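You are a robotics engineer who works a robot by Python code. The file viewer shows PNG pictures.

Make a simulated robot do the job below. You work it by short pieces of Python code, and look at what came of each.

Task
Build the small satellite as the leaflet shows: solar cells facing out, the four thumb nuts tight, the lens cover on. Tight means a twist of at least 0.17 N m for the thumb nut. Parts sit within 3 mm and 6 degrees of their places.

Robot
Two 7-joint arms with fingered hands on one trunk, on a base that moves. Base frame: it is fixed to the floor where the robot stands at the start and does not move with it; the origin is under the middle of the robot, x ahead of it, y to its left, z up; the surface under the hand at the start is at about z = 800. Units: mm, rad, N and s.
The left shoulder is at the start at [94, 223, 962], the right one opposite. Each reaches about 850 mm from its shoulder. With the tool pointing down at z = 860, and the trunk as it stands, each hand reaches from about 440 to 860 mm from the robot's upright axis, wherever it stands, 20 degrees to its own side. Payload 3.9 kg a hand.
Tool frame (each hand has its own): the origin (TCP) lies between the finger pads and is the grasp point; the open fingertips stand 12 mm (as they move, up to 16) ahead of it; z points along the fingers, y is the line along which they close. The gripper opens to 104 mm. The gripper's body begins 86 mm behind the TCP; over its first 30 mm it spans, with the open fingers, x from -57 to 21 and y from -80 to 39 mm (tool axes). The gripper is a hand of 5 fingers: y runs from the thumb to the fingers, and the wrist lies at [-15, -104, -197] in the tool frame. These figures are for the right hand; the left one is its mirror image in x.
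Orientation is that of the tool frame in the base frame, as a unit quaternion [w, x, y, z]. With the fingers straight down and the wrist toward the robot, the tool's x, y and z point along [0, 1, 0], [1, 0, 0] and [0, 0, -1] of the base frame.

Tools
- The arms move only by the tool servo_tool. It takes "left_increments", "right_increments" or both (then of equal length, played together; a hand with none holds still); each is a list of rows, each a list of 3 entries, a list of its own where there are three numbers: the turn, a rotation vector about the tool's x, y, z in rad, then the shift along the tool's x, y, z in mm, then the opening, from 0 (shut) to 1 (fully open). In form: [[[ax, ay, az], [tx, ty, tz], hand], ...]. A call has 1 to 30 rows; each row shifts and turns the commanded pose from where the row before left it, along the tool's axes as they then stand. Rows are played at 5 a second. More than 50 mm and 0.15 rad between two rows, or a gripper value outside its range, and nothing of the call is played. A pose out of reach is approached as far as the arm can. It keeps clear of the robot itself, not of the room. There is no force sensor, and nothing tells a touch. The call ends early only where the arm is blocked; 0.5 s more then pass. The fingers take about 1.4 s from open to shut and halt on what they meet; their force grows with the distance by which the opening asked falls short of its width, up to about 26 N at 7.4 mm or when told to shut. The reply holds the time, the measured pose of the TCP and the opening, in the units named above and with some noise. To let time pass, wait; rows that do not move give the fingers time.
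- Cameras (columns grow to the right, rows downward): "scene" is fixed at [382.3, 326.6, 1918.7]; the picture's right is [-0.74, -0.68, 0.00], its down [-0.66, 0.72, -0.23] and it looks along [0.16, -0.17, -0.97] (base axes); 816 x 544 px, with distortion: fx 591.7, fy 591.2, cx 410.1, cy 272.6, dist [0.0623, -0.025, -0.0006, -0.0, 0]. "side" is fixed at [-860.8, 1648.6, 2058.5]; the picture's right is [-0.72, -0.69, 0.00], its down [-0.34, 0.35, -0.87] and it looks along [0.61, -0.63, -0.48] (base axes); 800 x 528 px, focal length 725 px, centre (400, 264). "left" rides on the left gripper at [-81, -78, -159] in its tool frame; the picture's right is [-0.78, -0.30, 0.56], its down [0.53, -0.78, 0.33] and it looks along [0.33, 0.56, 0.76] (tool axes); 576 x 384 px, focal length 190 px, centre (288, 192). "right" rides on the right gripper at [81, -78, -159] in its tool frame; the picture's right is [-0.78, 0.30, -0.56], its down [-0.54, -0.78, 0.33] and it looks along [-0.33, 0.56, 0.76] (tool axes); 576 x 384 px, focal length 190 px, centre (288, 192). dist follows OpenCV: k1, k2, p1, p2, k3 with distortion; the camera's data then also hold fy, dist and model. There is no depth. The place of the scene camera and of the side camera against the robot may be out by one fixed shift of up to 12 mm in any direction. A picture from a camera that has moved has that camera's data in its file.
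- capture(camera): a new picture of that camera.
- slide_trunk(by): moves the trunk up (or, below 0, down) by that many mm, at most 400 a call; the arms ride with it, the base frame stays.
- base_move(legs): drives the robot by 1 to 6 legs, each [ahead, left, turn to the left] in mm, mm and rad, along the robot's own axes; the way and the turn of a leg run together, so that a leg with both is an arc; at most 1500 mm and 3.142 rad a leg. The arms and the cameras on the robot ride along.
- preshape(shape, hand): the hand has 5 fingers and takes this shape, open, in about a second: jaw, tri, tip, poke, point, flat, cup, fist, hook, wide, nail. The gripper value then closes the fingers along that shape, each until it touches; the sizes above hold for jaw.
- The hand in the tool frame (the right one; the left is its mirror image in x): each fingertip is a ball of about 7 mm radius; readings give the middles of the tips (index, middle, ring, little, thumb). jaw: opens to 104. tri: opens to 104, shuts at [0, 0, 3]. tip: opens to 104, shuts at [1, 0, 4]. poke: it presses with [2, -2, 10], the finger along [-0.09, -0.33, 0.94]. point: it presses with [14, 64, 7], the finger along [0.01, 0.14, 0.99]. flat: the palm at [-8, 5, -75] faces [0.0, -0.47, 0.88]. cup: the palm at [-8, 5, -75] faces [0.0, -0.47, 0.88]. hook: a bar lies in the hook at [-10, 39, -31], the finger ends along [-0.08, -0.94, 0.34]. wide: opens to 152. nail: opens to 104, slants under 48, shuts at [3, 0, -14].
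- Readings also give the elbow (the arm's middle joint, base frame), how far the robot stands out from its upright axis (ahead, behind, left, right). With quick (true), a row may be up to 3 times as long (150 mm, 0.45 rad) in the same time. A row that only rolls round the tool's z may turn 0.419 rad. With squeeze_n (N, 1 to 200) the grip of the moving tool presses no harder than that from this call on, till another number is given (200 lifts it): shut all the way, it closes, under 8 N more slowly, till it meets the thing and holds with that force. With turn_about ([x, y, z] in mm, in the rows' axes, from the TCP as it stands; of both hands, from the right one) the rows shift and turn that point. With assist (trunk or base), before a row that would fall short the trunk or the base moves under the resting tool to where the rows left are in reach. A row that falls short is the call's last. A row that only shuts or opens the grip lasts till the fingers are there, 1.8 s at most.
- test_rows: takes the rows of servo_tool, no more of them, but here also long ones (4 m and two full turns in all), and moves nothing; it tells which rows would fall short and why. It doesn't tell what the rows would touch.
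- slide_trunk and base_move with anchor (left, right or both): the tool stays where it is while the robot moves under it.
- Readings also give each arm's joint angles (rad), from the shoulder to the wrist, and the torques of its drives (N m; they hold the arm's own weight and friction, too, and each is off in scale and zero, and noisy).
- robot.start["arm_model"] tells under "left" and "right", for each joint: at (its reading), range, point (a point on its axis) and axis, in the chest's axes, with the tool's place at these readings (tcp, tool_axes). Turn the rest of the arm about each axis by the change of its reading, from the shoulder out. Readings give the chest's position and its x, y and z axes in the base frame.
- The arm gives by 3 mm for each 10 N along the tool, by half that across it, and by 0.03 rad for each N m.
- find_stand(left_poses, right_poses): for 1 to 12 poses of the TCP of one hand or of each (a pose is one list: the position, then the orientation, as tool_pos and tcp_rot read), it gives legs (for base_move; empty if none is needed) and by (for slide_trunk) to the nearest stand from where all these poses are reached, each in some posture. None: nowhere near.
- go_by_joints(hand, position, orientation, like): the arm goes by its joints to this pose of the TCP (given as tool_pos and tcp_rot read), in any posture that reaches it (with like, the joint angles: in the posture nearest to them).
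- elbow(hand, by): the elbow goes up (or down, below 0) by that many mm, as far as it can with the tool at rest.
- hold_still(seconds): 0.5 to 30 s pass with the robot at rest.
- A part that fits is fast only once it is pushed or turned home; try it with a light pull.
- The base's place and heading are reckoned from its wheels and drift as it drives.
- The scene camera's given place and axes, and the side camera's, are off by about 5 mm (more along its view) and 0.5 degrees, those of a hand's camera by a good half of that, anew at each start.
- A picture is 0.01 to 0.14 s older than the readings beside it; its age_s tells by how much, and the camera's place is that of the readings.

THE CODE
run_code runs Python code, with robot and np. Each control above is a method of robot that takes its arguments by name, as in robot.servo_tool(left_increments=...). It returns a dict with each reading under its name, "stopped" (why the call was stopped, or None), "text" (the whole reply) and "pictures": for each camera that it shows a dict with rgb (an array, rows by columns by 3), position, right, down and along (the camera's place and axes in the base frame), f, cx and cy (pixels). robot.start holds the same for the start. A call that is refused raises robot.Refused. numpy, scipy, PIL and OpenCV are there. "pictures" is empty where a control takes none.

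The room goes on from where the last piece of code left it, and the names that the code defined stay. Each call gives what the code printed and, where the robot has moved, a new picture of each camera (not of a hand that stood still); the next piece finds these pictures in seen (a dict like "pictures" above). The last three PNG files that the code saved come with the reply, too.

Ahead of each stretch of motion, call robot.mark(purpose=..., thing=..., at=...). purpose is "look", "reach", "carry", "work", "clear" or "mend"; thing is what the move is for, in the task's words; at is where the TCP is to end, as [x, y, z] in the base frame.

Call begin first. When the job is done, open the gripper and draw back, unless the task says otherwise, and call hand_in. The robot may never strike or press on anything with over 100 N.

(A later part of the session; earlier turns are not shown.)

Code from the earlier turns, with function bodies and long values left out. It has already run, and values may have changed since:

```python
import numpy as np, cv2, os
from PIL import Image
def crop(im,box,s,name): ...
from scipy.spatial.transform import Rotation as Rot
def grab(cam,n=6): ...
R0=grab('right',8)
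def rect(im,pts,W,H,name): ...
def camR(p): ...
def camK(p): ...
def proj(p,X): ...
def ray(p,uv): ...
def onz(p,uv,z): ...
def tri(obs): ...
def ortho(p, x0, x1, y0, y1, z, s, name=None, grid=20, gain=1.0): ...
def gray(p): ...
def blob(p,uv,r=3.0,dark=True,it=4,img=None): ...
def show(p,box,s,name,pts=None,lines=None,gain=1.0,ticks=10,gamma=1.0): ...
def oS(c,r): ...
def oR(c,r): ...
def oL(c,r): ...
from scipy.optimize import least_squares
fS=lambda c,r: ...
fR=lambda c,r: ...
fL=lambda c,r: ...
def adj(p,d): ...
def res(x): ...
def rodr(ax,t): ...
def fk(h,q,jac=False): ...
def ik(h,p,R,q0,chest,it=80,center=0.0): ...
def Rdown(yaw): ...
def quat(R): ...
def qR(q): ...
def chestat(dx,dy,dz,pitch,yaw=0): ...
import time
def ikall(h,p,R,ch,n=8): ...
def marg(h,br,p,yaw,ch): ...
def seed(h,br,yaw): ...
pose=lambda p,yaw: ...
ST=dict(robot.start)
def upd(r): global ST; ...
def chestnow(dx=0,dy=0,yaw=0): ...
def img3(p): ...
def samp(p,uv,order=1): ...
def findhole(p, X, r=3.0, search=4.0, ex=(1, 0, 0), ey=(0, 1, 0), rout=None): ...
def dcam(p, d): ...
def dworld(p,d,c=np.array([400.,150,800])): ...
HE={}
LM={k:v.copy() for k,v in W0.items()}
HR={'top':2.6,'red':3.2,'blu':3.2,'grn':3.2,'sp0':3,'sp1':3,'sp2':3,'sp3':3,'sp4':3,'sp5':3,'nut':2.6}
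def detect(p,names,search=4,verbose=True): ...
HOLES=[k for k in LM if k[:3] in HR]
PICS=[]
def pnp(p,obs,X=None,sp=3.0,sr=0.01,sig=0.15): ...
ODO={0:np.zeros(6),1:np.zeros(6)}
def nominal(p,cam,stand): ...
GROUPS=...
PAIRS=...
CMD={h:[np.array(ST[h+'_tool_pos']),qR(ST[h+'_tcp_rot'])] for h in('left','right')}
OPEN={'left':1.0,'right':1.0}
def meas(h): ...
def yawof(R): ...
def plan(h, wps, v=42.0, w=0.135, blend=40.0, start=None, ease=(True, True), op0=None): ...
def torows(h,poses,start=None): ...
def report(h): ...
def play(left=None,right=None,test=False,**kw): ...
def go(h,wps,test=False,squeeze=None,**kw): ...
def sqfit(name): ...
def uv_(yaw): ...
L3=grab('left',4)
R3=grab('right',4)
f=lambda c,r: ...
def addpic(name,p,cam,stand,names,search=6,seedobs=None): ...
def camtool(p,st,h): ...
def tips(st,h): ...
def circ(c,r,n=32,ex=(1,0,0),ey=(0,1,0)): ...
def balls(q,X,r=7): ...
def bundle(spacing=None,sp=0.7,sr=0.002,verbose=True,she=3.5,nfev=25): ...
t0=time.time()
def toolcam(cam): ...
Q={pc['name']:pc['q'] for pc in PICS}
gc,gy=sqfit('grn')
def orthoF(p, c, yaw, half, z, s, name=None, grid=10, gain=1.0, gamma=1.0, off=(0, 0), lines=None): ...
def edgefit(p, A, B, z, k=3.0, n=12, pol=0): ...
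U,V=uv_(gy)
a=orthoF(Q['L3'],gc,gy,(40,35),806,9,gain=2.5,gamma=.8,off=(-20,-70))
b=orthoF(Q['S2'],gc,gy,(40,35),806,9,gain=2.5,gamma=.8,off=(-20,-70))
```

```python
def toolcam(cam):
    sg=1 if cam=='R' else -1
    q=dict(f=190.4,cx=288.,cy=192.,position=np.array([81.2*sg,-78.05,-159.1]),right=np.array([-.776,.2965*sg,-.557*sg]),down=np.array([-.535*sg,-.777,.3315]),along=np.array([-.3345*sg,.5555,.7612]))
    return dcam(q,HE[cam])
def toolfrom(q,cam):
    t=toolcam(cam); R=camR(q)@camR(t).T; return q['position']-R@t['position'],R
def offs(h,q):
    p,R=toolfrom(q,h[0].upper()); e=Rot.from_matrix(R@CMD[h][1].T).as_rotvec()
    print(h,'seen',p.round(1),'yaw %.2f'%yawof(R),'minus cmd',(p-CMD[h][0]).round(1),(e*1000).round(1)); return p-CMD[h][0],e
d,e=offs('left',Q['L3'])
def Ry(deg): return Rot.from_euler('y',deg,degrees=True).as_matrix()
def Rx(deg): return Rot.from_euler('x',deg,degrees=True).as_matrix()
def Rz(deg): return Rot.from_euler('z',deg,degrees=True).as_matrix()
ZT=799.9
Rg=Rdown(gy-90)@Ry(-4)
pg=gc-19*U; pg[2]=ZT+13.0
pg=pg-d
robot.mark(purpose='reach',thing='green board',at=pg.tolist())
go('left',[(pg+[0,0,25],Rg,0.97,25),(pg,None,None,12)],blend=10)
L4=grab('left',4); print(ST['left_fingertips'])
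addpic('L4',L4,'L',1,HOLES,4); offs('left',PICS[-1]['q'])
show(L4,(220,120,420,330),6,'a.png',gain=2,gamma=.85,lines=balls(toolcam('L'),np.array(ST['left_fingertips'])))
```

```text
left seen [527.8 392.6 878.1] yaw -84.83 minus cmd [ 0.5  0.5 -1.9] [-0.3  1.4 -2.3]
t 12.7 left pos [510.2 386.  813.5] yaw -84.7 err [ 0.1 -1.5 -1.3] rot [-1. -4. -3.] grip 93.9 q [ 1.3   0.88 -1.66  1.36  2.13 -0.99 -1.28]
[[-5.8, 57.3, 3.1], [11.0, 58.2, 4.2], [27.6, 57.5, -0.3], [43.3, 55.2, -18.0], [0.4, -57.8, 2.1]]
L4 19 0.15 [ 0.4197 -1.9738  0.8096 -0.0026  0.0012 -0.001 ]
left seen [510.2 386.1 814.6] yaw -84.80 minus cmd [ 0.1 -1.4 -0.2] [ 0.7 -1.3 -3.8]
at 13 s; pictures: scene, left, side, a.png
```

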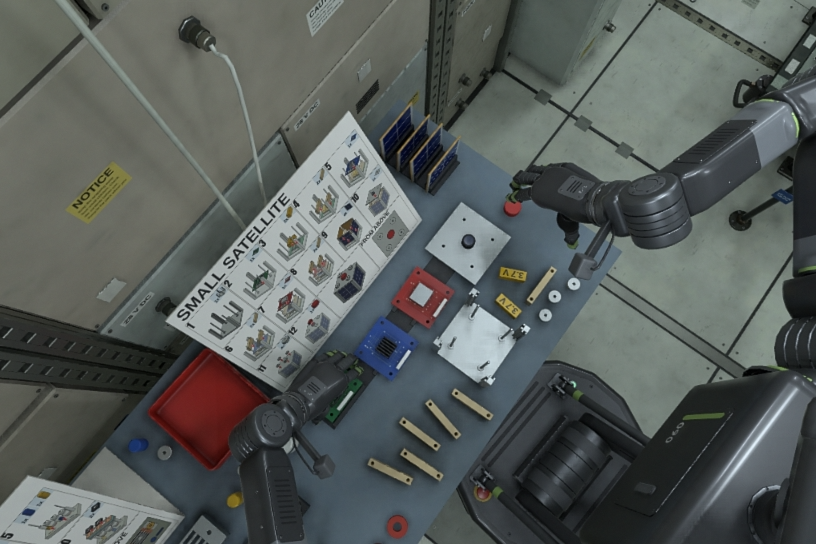

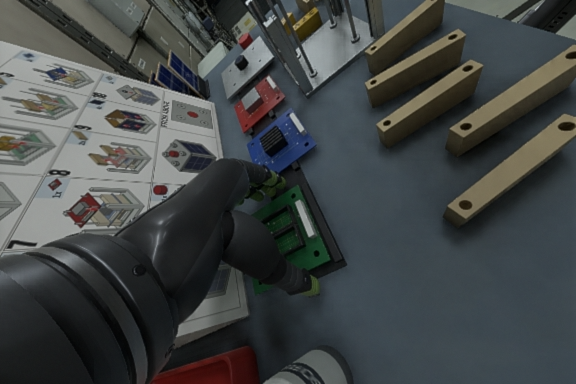

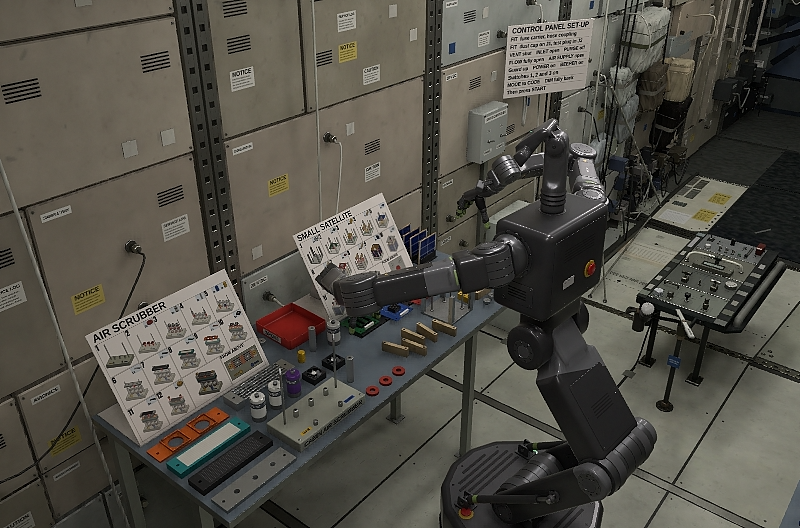

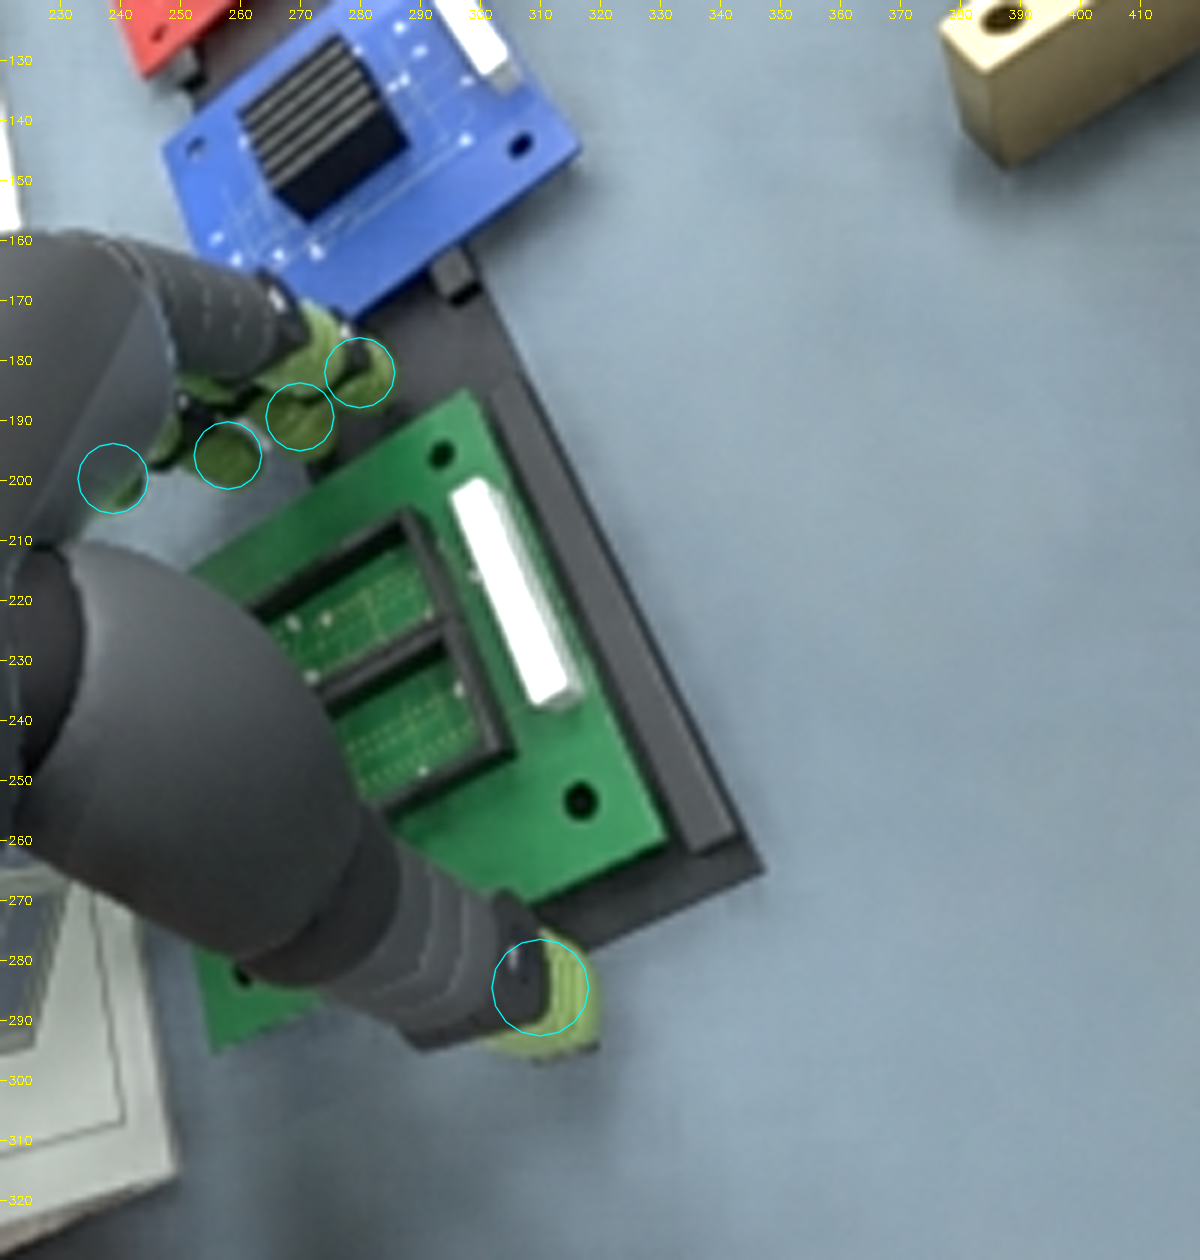

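```python
print(ST['left_joint torques'])
go('left',[(CMD['left'][0]+[0.2,1.6,-2.0],None,None,3)])
L5=grab('left',4); print(ST['left_fingertips'],ST['left_joint torques'])
addpic('L5',L5,'L',1,HOLES,4); offs('left',PICS[-1]['q'])
```

```text
[12.68, 2.15, 6.36, 0.69, 0.5, 0.22, -0.05]
t 16.9 left pos [509.7 388.7 813.6] yaw -84.9 err [-0.6 -0.4  0.8] rot [-7. -4. -6.] grip 93.3 q [ 1.3   0.88 -1.65  1.35  2.14 -0.99 -1.29]
[[-5.8, 57.3, 3.1], [11.0, 58.2, 4.2], [27.6, 57.5, -0.3], [43.3, 55.2, -18.0], [0.4, -57.8, 2.1]] [10.82, 1.71, 5.22, 0.36, 0.2, 0.23, -0.05]
L5 20 0.13 [ 1.3519 -1.9363  1.631  -0.0046 -0.0002 -0.0003]
left seen [510.  387.8 814.1] yaw -84.83 minus cmd [-0.3 -1.3  1.3] [-5.3 -6.5 -4.5]
at 17 s; pictures: scene, side
```

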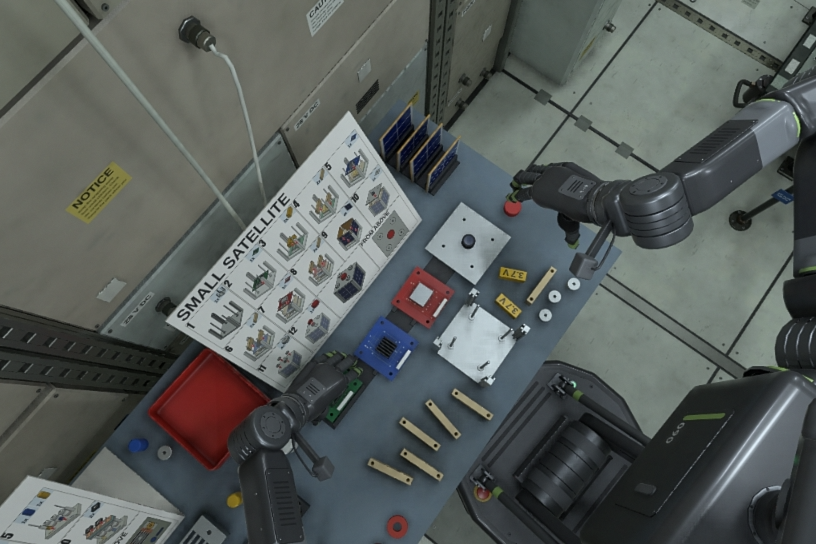

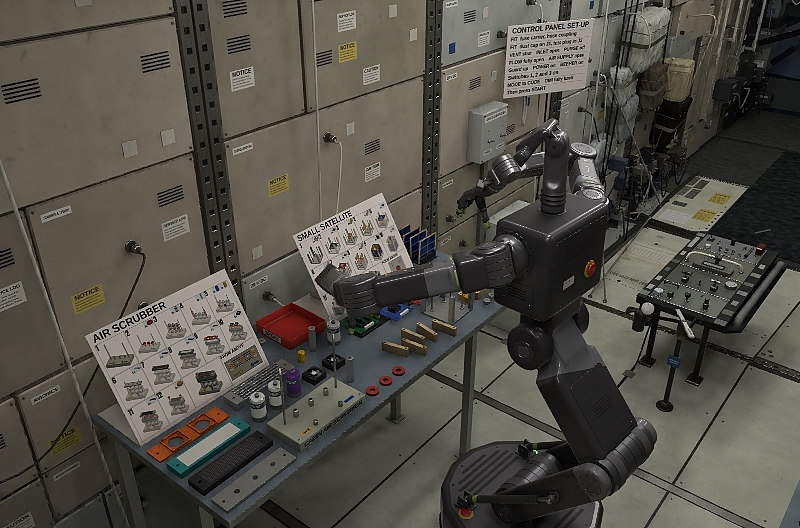

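```python
def grip(h,o,squeeze=None,n=1):
    k={} if squeeze is None else {'squeeze_n':squeeze}
    r=play(**{h:[(CMD[h][0],CMD[h][1],o)]*n},**k); print(ST[h+'_fingertips']); return r
r=grip('left',0.75,14)
L6=grab('left',4)
show(L6,(220,120,420,330),6,'a.png',gain=2,gamma=.85,lines=balls(toolcam('L'),np.array(ST['left_fingertips'])))
print(r['text'])
```

```text
t 20.1 left pos [510.6 386.6 813.4] yaw -84.9 err [ 0.3 -2.5  0.6] rot [-9. -8. -6.] grip 86.5 q [ 1.3   0.89 -1.65  1.35  2.14 -0.99 -1.29]
[[-5.4, 51.0, 4.7], [11.2, 52.3, 4.2], [28.3, 49.9, 0.1], [43.4, 47.7, -15.4], [0.1, -47.2, 3.7]]
t: 20.1
left_tool_pos: [510.6, 386.6, 813.4]
left_tcp_rot: [0.006, 0.999, 0.044, -0.031]
left_grip_width: 86.5
left_shape: jaw
left_fingertips: [[-5.4, 51.0, 4.7], [11.2, 52.3, 4.2], [28.3, 49.9, 0.1], [43.4, 47.7, -15.4], [0.1, -47.2, 3.7]]
left_joint angles: [1.295, 0.887, -1.651, 1.354, 2.136, -0.988, -1.292]
left_joint torques: [11.3, 1.9, 4.61, -0.23, -0.16, -0.02, 0.03]
left_elbow: [267.7, 615.7, 1112.3]
right_tool_pos: [434.8, -30.0, 1046.4]
right_tcp_rot: [-0.001, 0.706, 0.708, 0.0]
right_grip_width: 103.8
right_shape: jaw
right_fingertips: [[6.0, 58.2, 3.1], [-11.3, 59.0, 4.2], [-28.1, 58.3, 0.2], [-42.1, 57.2, -19.7], [-0.4, -59.0, 1.7]]
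right_joint angles: [1.723, 0.986, -1.466, 2.358, -2.011, 1.538, -1.777]
right_joint torques: [9.13, -0.81, 8.33, -1.32, -0.85, -0.13, 0.0]
right_elbow: [252.9, -332.7, 1209.8]
left joints allow a turn about the tool's z of: [2.094, -0.524]
trunk travel left (down, up): [-298.0, 93.0]
robot x, y, heading: [40.2, 148.6, 0.001]
stands out: [541.0, 369.0, 530.0, 551.0]
chest position: [20.6, 147.7, 1187.4]
chest axes: [[0.9994, 0.0025, -0.0339], [-0.0025, 1.0, 0.0002], [0.0339, -0.0001, 0.9994]]
at 20 s; pictures: scene, left, side, a.png
```

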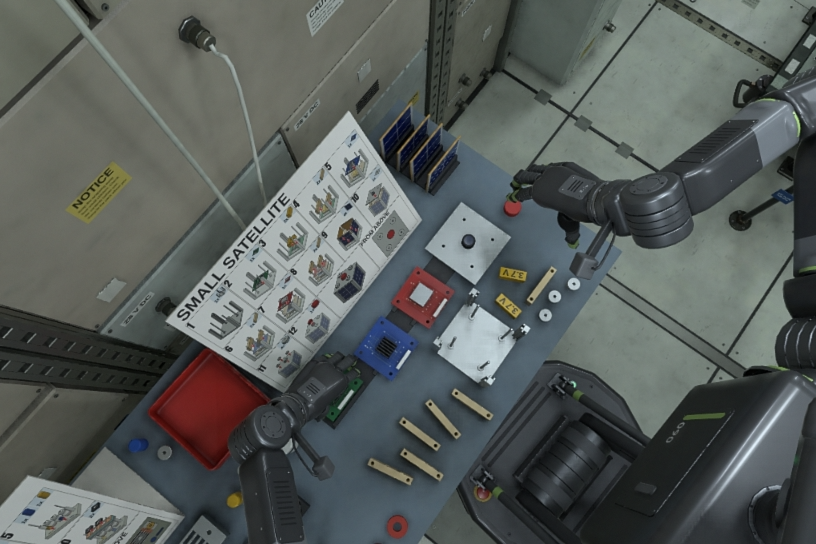

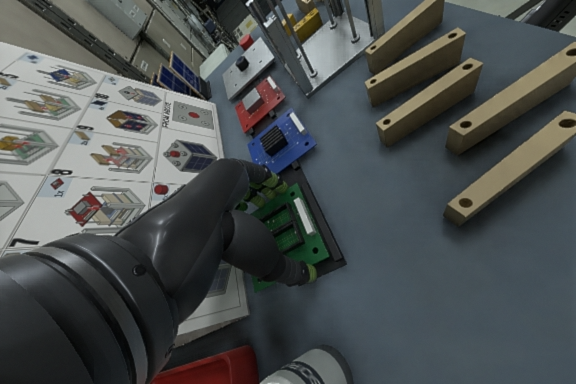

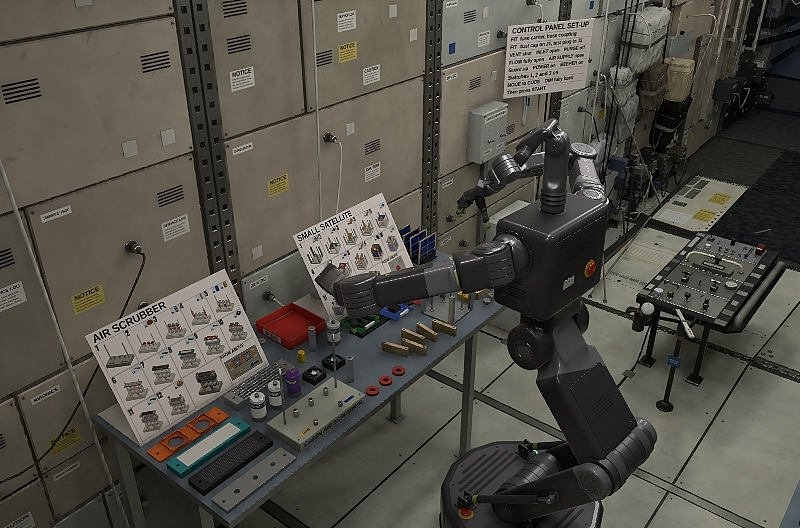

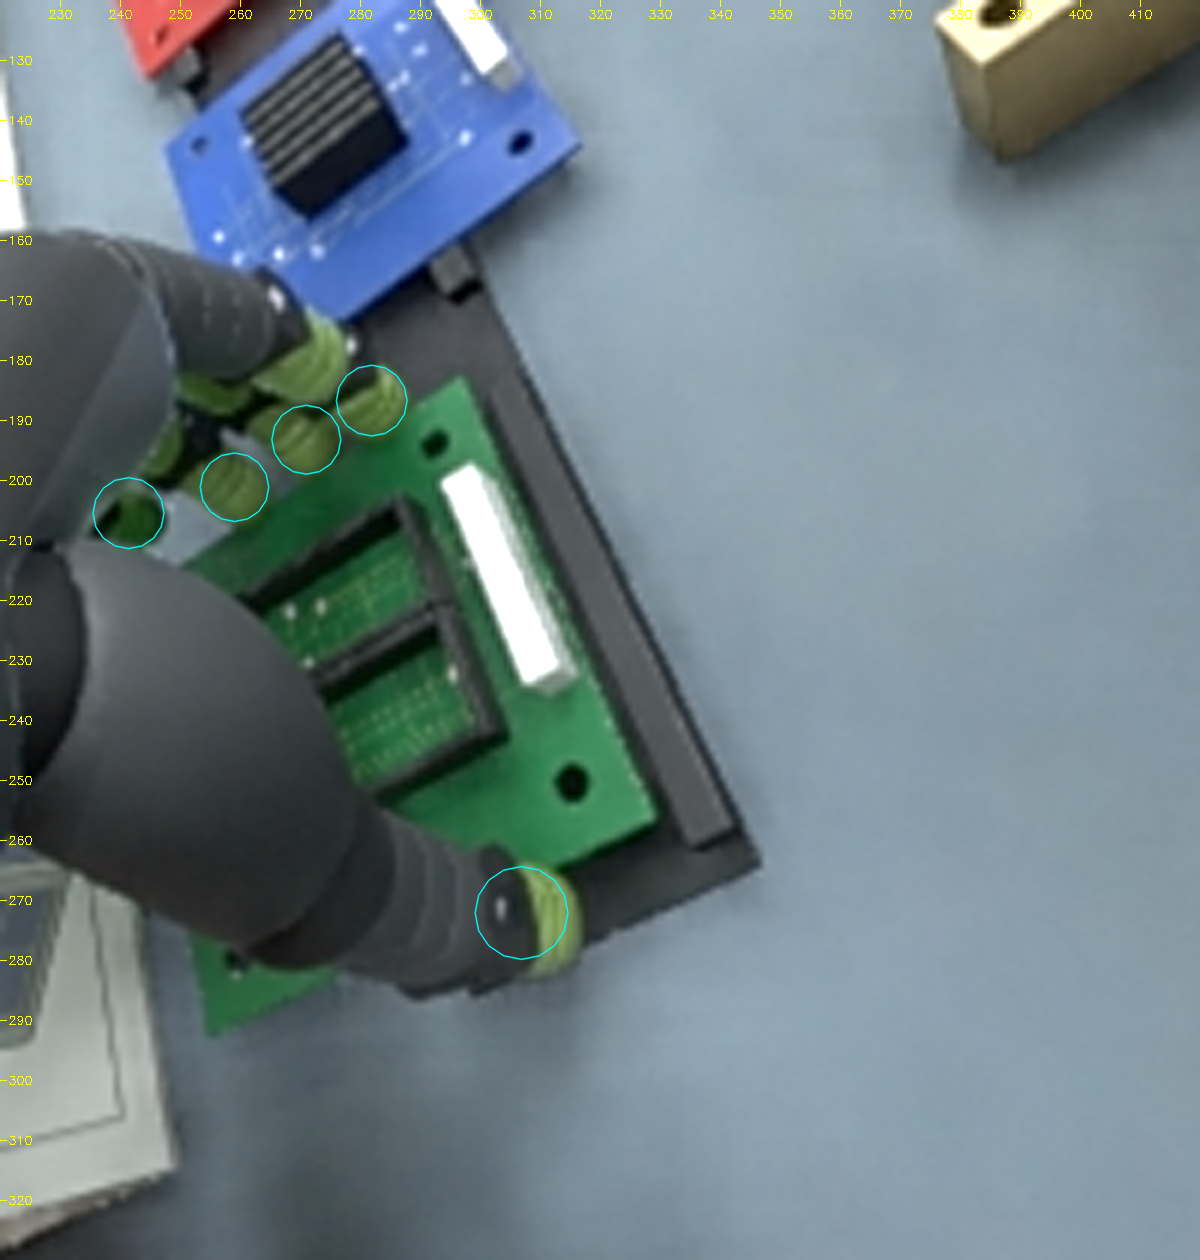

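```python
robot.mark(purpose='carry',thing='green board',at=[370,143,940])
go('left',[(CMD['left'][0]+[0,0,35],None,None,10)])
L7=grab('left',4); print(ST['left_fingertips'])
show(L7,(220,120,420,330),6,'a.png',gain=2,gamma=.85,lines=balls(toolcam('L'),np.array(ST['left_fingertips'])))
```

```text
t 22.3 left pos [510.1 388.8 846.3] yaw -85.0 err [-0.2 -0.3 -1.5] rot [ 1. -2. -7.] grip 78.8 q [ 1.36  0.92 -1.66  1.41  2.13 -1.03 -1.23]
[[-5.1, 44.9, 3.9], [11.2, 50.0, 3.9], [27.9, 45.6, 0.0], [42.0, 43.0, -12.8], [-0.3, -46.1, 3.5]]
at 22 s; pictures: scene, left, side, a.png
```

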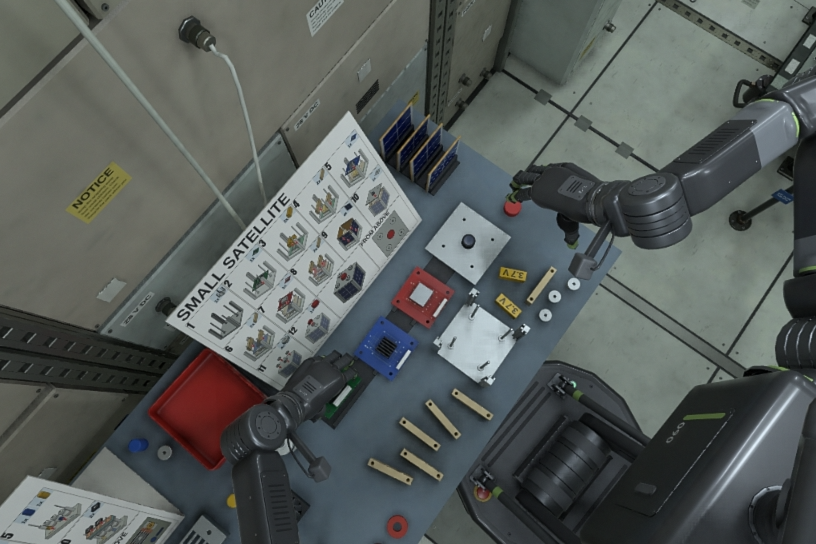

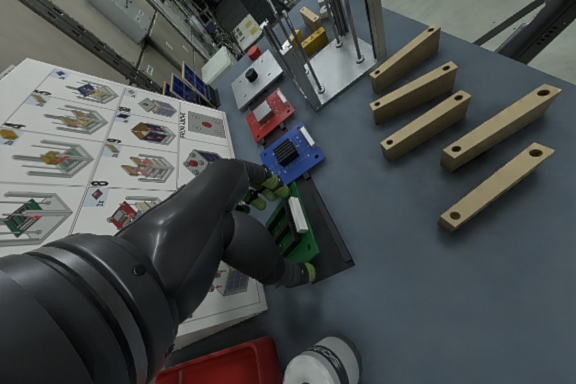

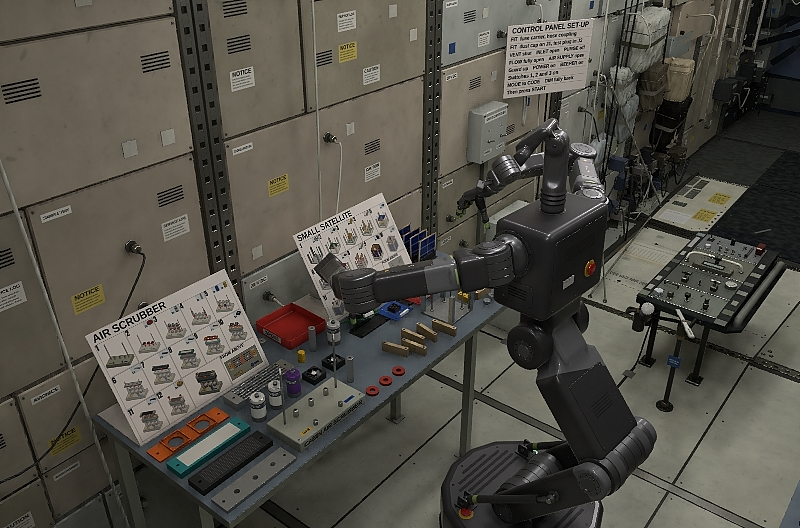

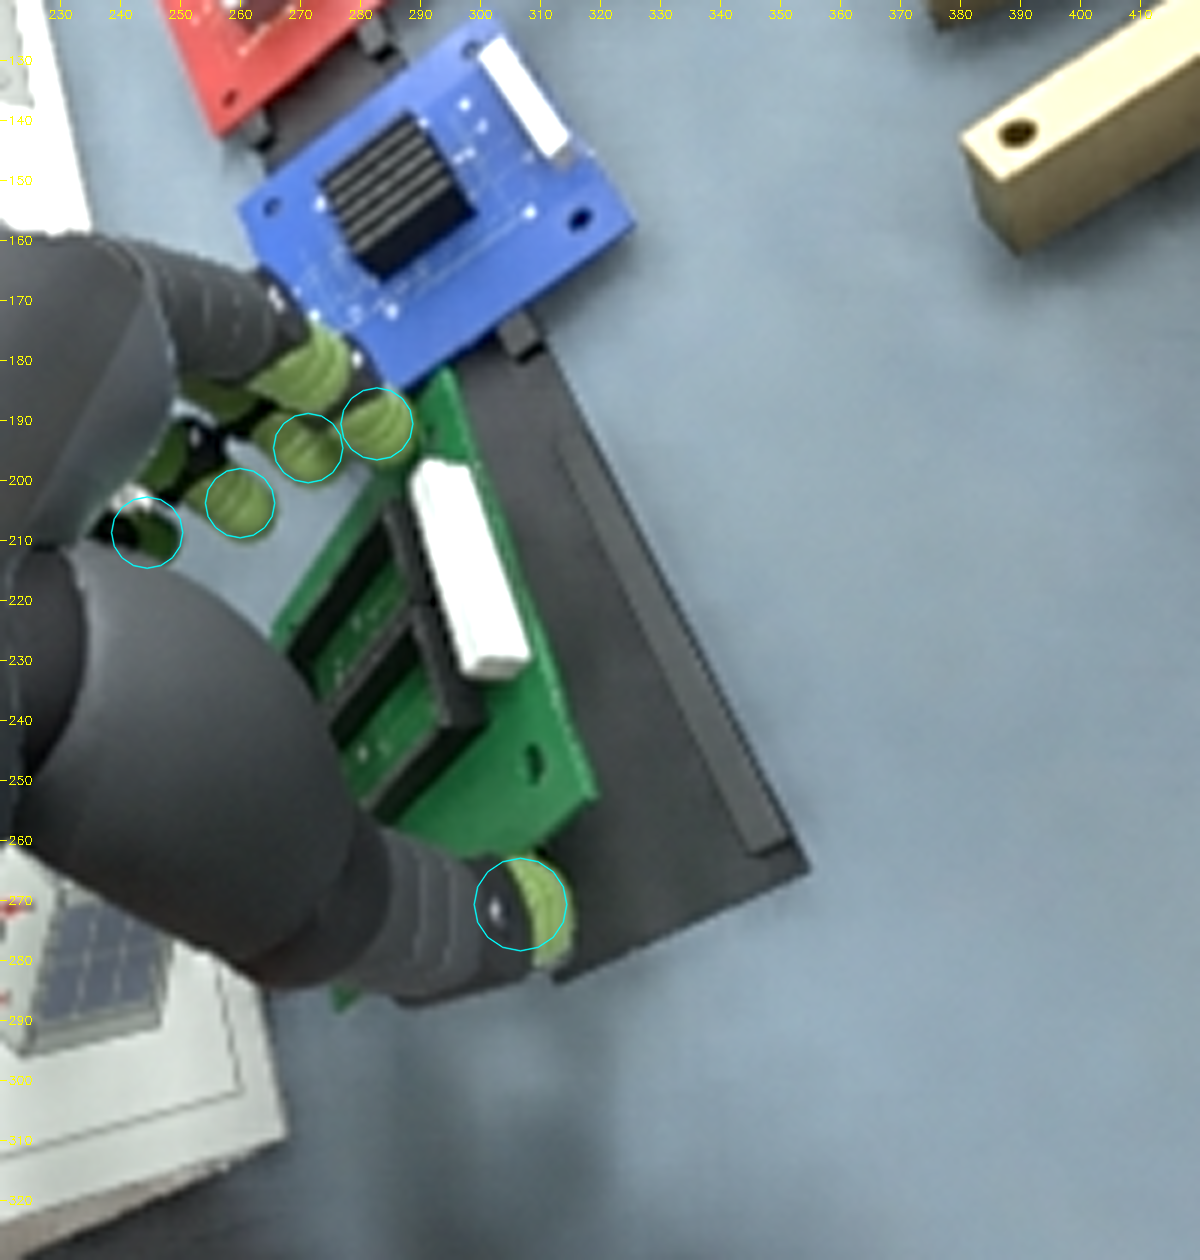

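```python
R7=grab('right',4); S7=grab('scene',4); D7=grab('side',4); ST7=dict(ST)
static=[k for k in HOLES if not k.startswith('grn')]
addpic('L7',L7,'L',1,static,4); addpic('R7',R7,'R',1,static,4)
for pc in PICS:
    if pc['name'] in('L4','L5'): pass
bundle(68); Q={pc['name']:pc['q'] for pc in PICS}
p,R=toolfrom(Q['L7'],'L'); tp=p+np.array(ST['left_fingertips'])@R.T; print(tp)
a=show(R7,(0,20,110,130),9,None,lines=balls(Q['R7'],tp),gain=1.8)
p3,R3_=toolfrom(Q['L3'],'L'); tp3=p3+np.array(robot.start['left_fingertips'])@R3_.T
b=show(R3,(0,0,80,110),9,None,lines=balls(Q['R7'],tp3),gain=1.8)
Image.fromarray(np.hstack([a,b])).save('a.png')
show(S7,(280,335,380,435),10,'b.png',lines=balls(dcam(S7,HE['S']),tp),gain=1.8)
```

```text
L7 22 0.12 [-0.267  -2.0057  0.4316 -0.0029  0.0004  0.0015]
R7 17 0.1 [-0.2905 -0.9671  0.5544 -0.0013  0.0011 -0.0008]
cost 152.53269684928327 n 842 spacing 67.99924796373735
S [-2.5672  1.7495  5.8362  0.0033 -0.0011 -0.0008]
R [-0.9885  1.3163  0.1828  0.0015 -0.0033  0.0005]
L [ 2.3786  0.3517 -2.952  -0.0006 -0.0054  0.0044]
{0: array([-0.6162, -1.0095,  0.    ,  0.    ,  0.    ,  0.0008]), 1: array([ 0.,  0.,  0.,  0.,  0., -0.])}
R0 [-0.   -0.33 -0.24] [-0.2 -1.1 -0.4]
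L0 [-0.98 -0.74 -1.43] [ 2.6 -1.3 -0.2]
R1 [ 0.04  0.16 -0.03] [ 0.4 -1.4 -0.1]
L1 [ 0.09  0.03 -0.06] [ 0.8 -0.7  0.4]
R2 [ 0.15  0.47 -0.07] [0.5 1.  0.8]
L2 [0.46 0.27 0.72] [-0.7  0.7  0. ]
L3 [ 0.04  1.64 -0.42] [ 1.4 -1.   0.7]
L4 [ 0.03 -0.57  0.  ] [-1.3  0.9 -0.5]
L5 [ 0.87 -0.36  0.98] [-2.7  0.2 -0.5]
L7 [-0.42 -0.26  0.08] [-0.2  0.4  0.7]
R7 [-0.23 -0.26  0.36] [-0.5  0.9 -0.2]
[811.04, 808.2, 826.12, 813.48, 922.4, 809.05, 899.91, 799.45]
[[509.64592316 344.04196781 843.86950833]
 [526.29770616 340.41230137 842.75432018]
 [542.76553563 346.3022846  845.50726223]
 [557.41574174 350.21807268 857.31607524]
 [506.33162157 435.10898829 843.98434188]]
at 22 s; pictures: a.png, b.png
```

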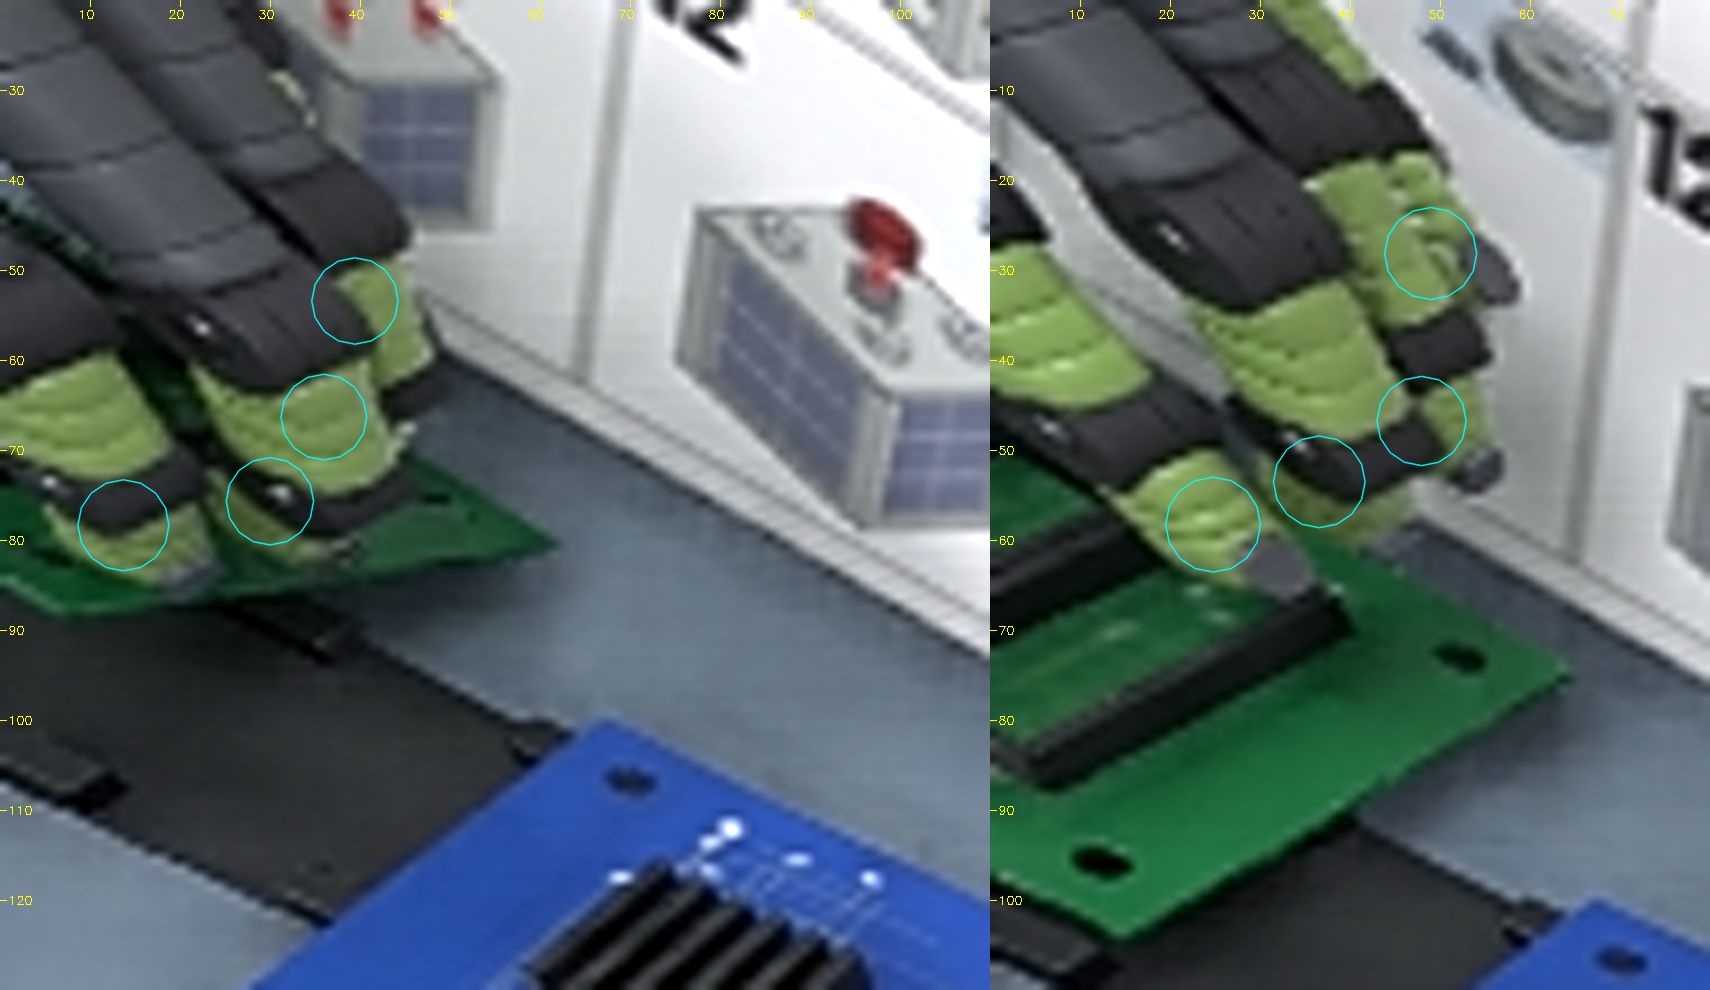

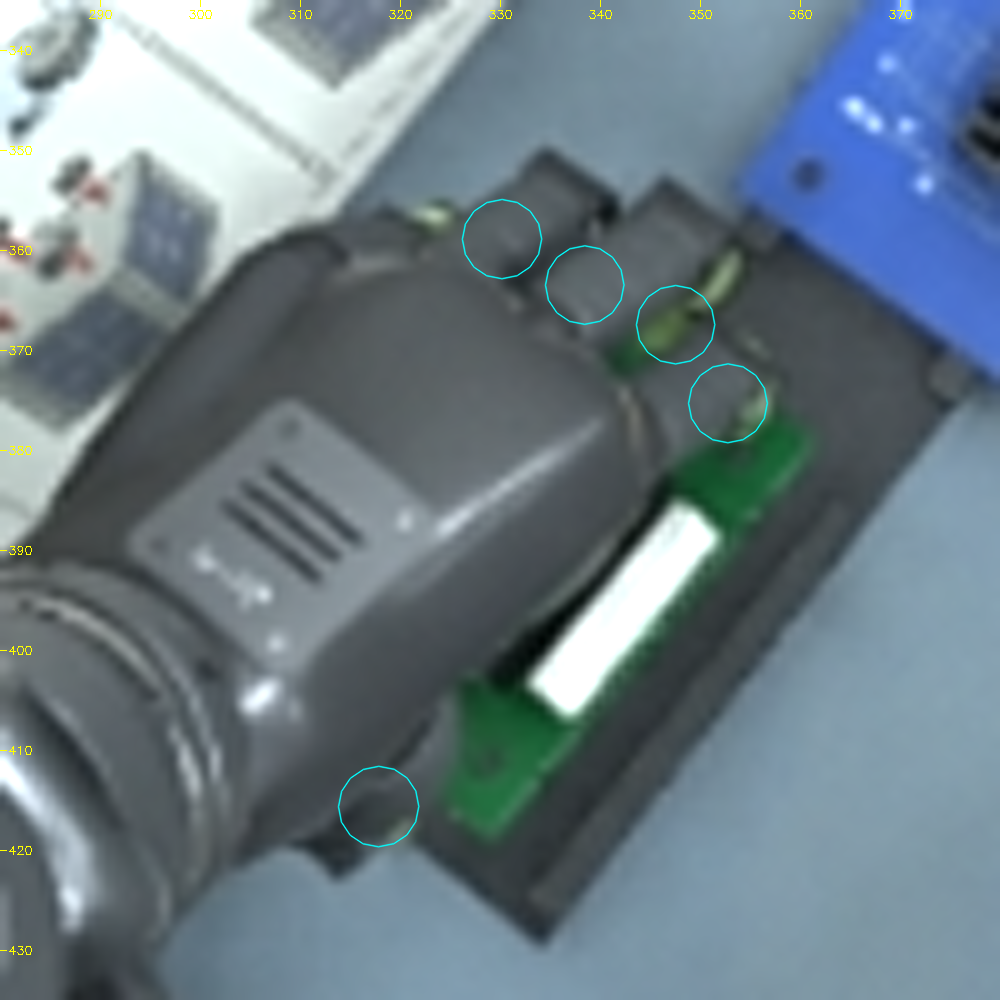

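```python
def tf(pose,X): return np.asarray(X,float)@pose[1].T+pose[0]
def padd(pose,d): return (pose[0]+d[:3],Rot.from_rotvec(d[3:]).as_matrix()@pose[1])
def pstr(pose):
    e=Rot.from_matrix(pose[1]).as_euler('ZYX',degrees=True); return f"p {pose[0].round(2)} yaw {e[0]:.2f} pitch {e[1]:.2f} roll {e[2]:.2f}"
def fitpts(pose,obs):
    f=lambda d:np.concatenate([proj(q,tf(padd(pose,d),X))[0]-uv for q,X,uv in obs])
    s=least_squares(f,np.zeros(6),x_scale=[1,1,1,.01,.01,.01]); print('res',np.abs(s.fun).max().round(2)); return padd(pose,s.x)
Sq=dcam(S7,HE['S'])
obs=[(Q['R7'],(-44,-44,0),(6.7,88.1)),(Q['R7'],(44,-44,0),(61.9,80.6)),(Q['R7'],(34,-34,0),(48.4,75.3)),(Q['L7'],(-44,-44,0),(294.3,181)),(Q['L7'],(-44,44,0),(319.2,252.8)),(Q['L7'],(44,44,0),(276.3,288.7)),(Q['L7'],(-34,34,0),(308.8,247.5)),(Sq,(-44,-44,0),(361.2,378.2)),(Sq,(-44,44,0),(329,418.5))]
gp=fitpts((gc+[0,0,20],Rz(5)@Ry(30)),obs); print(pstr(gp))
print(tf(gp,[(44,44,0),(44,-44,0),(-44,44,0),(-44,-44,0)]).round(1))
print('tips in board frame',((tp-gp[0])@gp[1]).round(1))
# before the lift
L6q,_,_=pnp(nominal(L6,'L',1),detect(nominal(L6,'L',1),static,3,False)); p6,R6=toolfrom(L6q,'L'); print(p6)
f=lambda c,r:(220+c/6,120+r/6)
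g6=fitpts((gc,Rz(5)),[(L6q,(-44,-44,0),f(461,376)),(L6q,(-44,44,0),f(658,820)),(L6q,(44,44,0),f(208,1037)),(L6q,(-34,34,0),f(572,782)),(L6q,(-34,-34,0),f(434,443)),(L6q,(34,34,0),f(235,965))]); print(pstr(g6))
t6=p6+np.array([[-5.4, 51.0, 4.7], [11.2, 52.3, 4.2], [28.3, 49.9, 0.1], [43.4, 47.7, -15.4], [0.1, -47.2, 3.7]])@R6.T
print(((t6-g6[0])@g6[1]).round(1))
```

```text
res 0.92
p [528.45 387.39 827.07] yaw 8.46 pitch 28.51 roll 8.34
[[563.3 436.6 811.7]
 [570.1 349.6 800.5]
 [486.8 425.2 853.7]
 [493.6 338.2 842.5]]
tips in board frame [[-30.  -39.3   8.6]
 [-15.4 -44.3  16.1]
 [ -1.7 -39.4  26.1]
 [  5.9 -35.1  43.2]
 [-21.1  51.    0.4]]
[510.9704554  388.04198376 814.55347443]
res 1.14
p [530.53 388.49 809.31] yaw 5.76 pitch -0.02 roll -0.10
[[-25.8 -49.5   1.3]
 [ -9.2 -50.9   0.7]
 [  8.2 -48.7   3.7]
 [ 24.3 -46.6  18.2]
 [-19.1  48.7   1.2]]
at 22 s; pictures: none, as the robot has not moved
```

```python
U,V=uv_(gy)
pb=CMD['left'][0]-8*U+[0,0,-23.5]
robot.mark(purpose='mend',thing='green board',at=pb.tolist())
go('left',[(pb,None,None,7)])
L8=grab('left',3); print(ST['left_fingertips'],ST['left_joint torques'])
show(L8,(220,120,420,330),5,'a.png',gain=2,gamma=.85)
```

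```text
t 24.0 left pos [502.1 388.1 823.1] yaw -85.0 err [-0.2 -0.2 -1.2] rot [ 1. -4. -7.] grip 77.9 q [ 1.31  0.92 -1.66  1.41  2.12 -0.98 -1.25]
[[-5.8, 45.8, 3.5], [11.9, 47.9, 3.5], [28.1, 46.1, 0.0], [41.6, 45.7, -14.0], [-0.2, -47.0, 3.2]] [12.5, 2.1, 6.23, 0.63, 0.4, 0.18, 0.01]
at 24 s; pictures: scene, left, side, a.png
```

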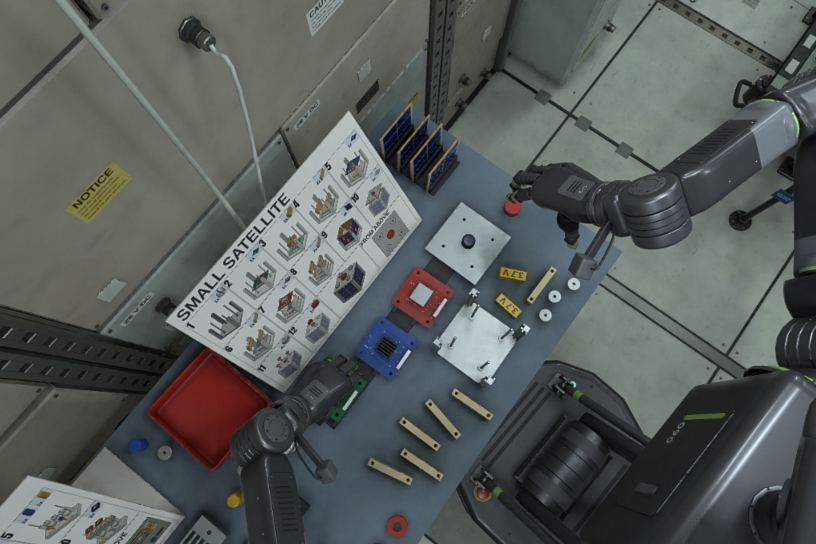

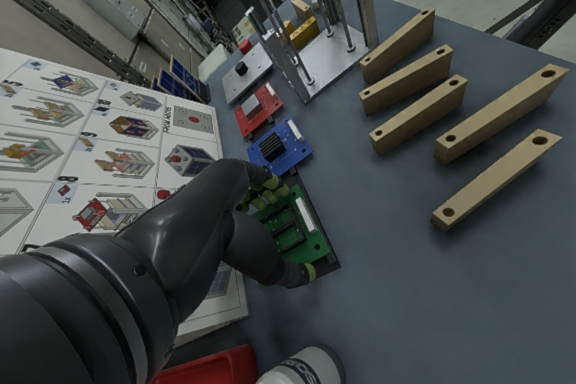

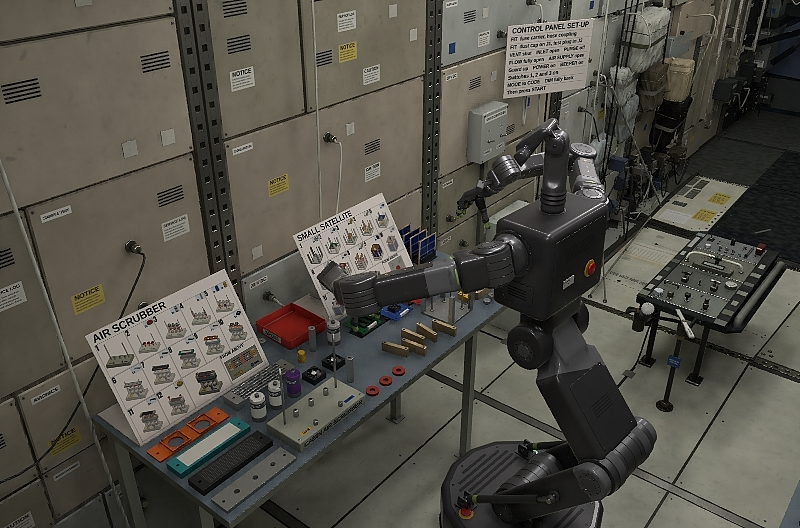

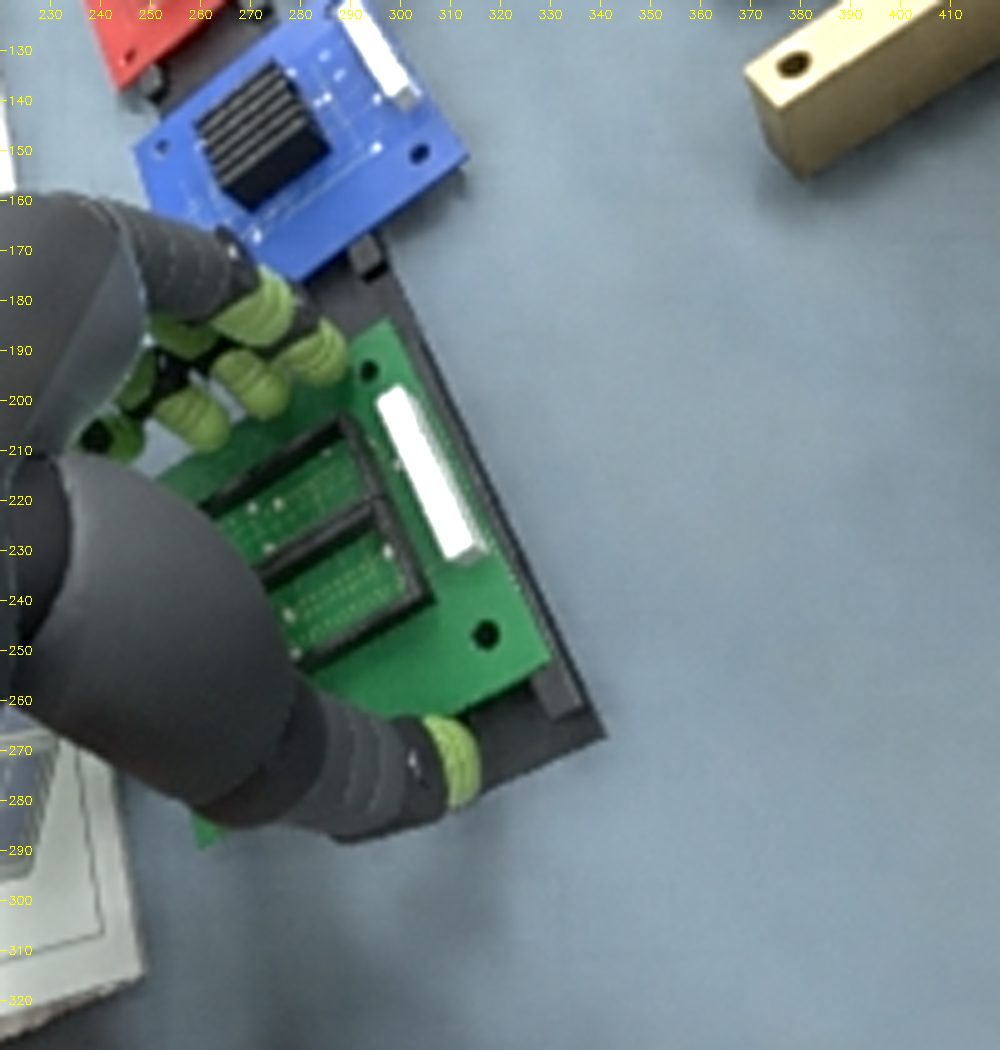

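```python
r=grip('left',0.95)
pa=gc-7*U+10.7*V; pa[2]=862
robot.mark(purpose='mend',thing='green board',at=pa.tolist())
go('left',[(CMD['left'][0]+[0,0,18],None,None,14),(pa,Rdown(gy-90),None,16)],blend=10)
def preshape(h,shape):
    r=upd(robot.preshape(shape=shape,hand=h)); OPEN[h]=1.0; print(ST[h+'_shape'],ST[h+'_grip_width'],ST[h+'_fingertips']); return r
preshape('left','nail')
L9=grab('left',4); R9=grab('right',4); S9=grab('scene',4); D9=grab('side',4); ST9=dict(ST)
show(L9,(200,120,420,330),5,'a.png',gain=2,gamma=.85,lines=balls(toolcam('L'),np.array(ST['left_fingertips'])))
```

```text
t 25.1 left pos [502.  388.4 822.7] yaw -84.8 err [-0.3  0.1 -1.6] rot [ 3. -2. -5.] grip 95.6 q [ 1.31  0.91 -1.66  1.41  2.12 -0.99 -1.25]
[[-6.0, 54.1, 3.8], [10.4, 57.3, 4.0], [28.2, 56.6, -0.5], [42.6, 56.1, -17.9], [0.8, -57.0, 2.1]]
t 26.6 left pos [520.6 399.8 861. ] yaw -84.5 err [-0.9  0.1 -1. ] rot [-4.  4.  1.] grip 95.6 q [ 1.39  0.95 -1.65  1.43  2.12 -1.   -1.25]
nail 99.8 [[-0.8, 55.2, 3.8], [9.8, -3.2, -45.3], [25.1, -6.8, -50.6], [36.9, -9.0, -57.1], [0.4, -59.3, 2.0]]
at 28 s; pictures: scene, left, side, a.png
```

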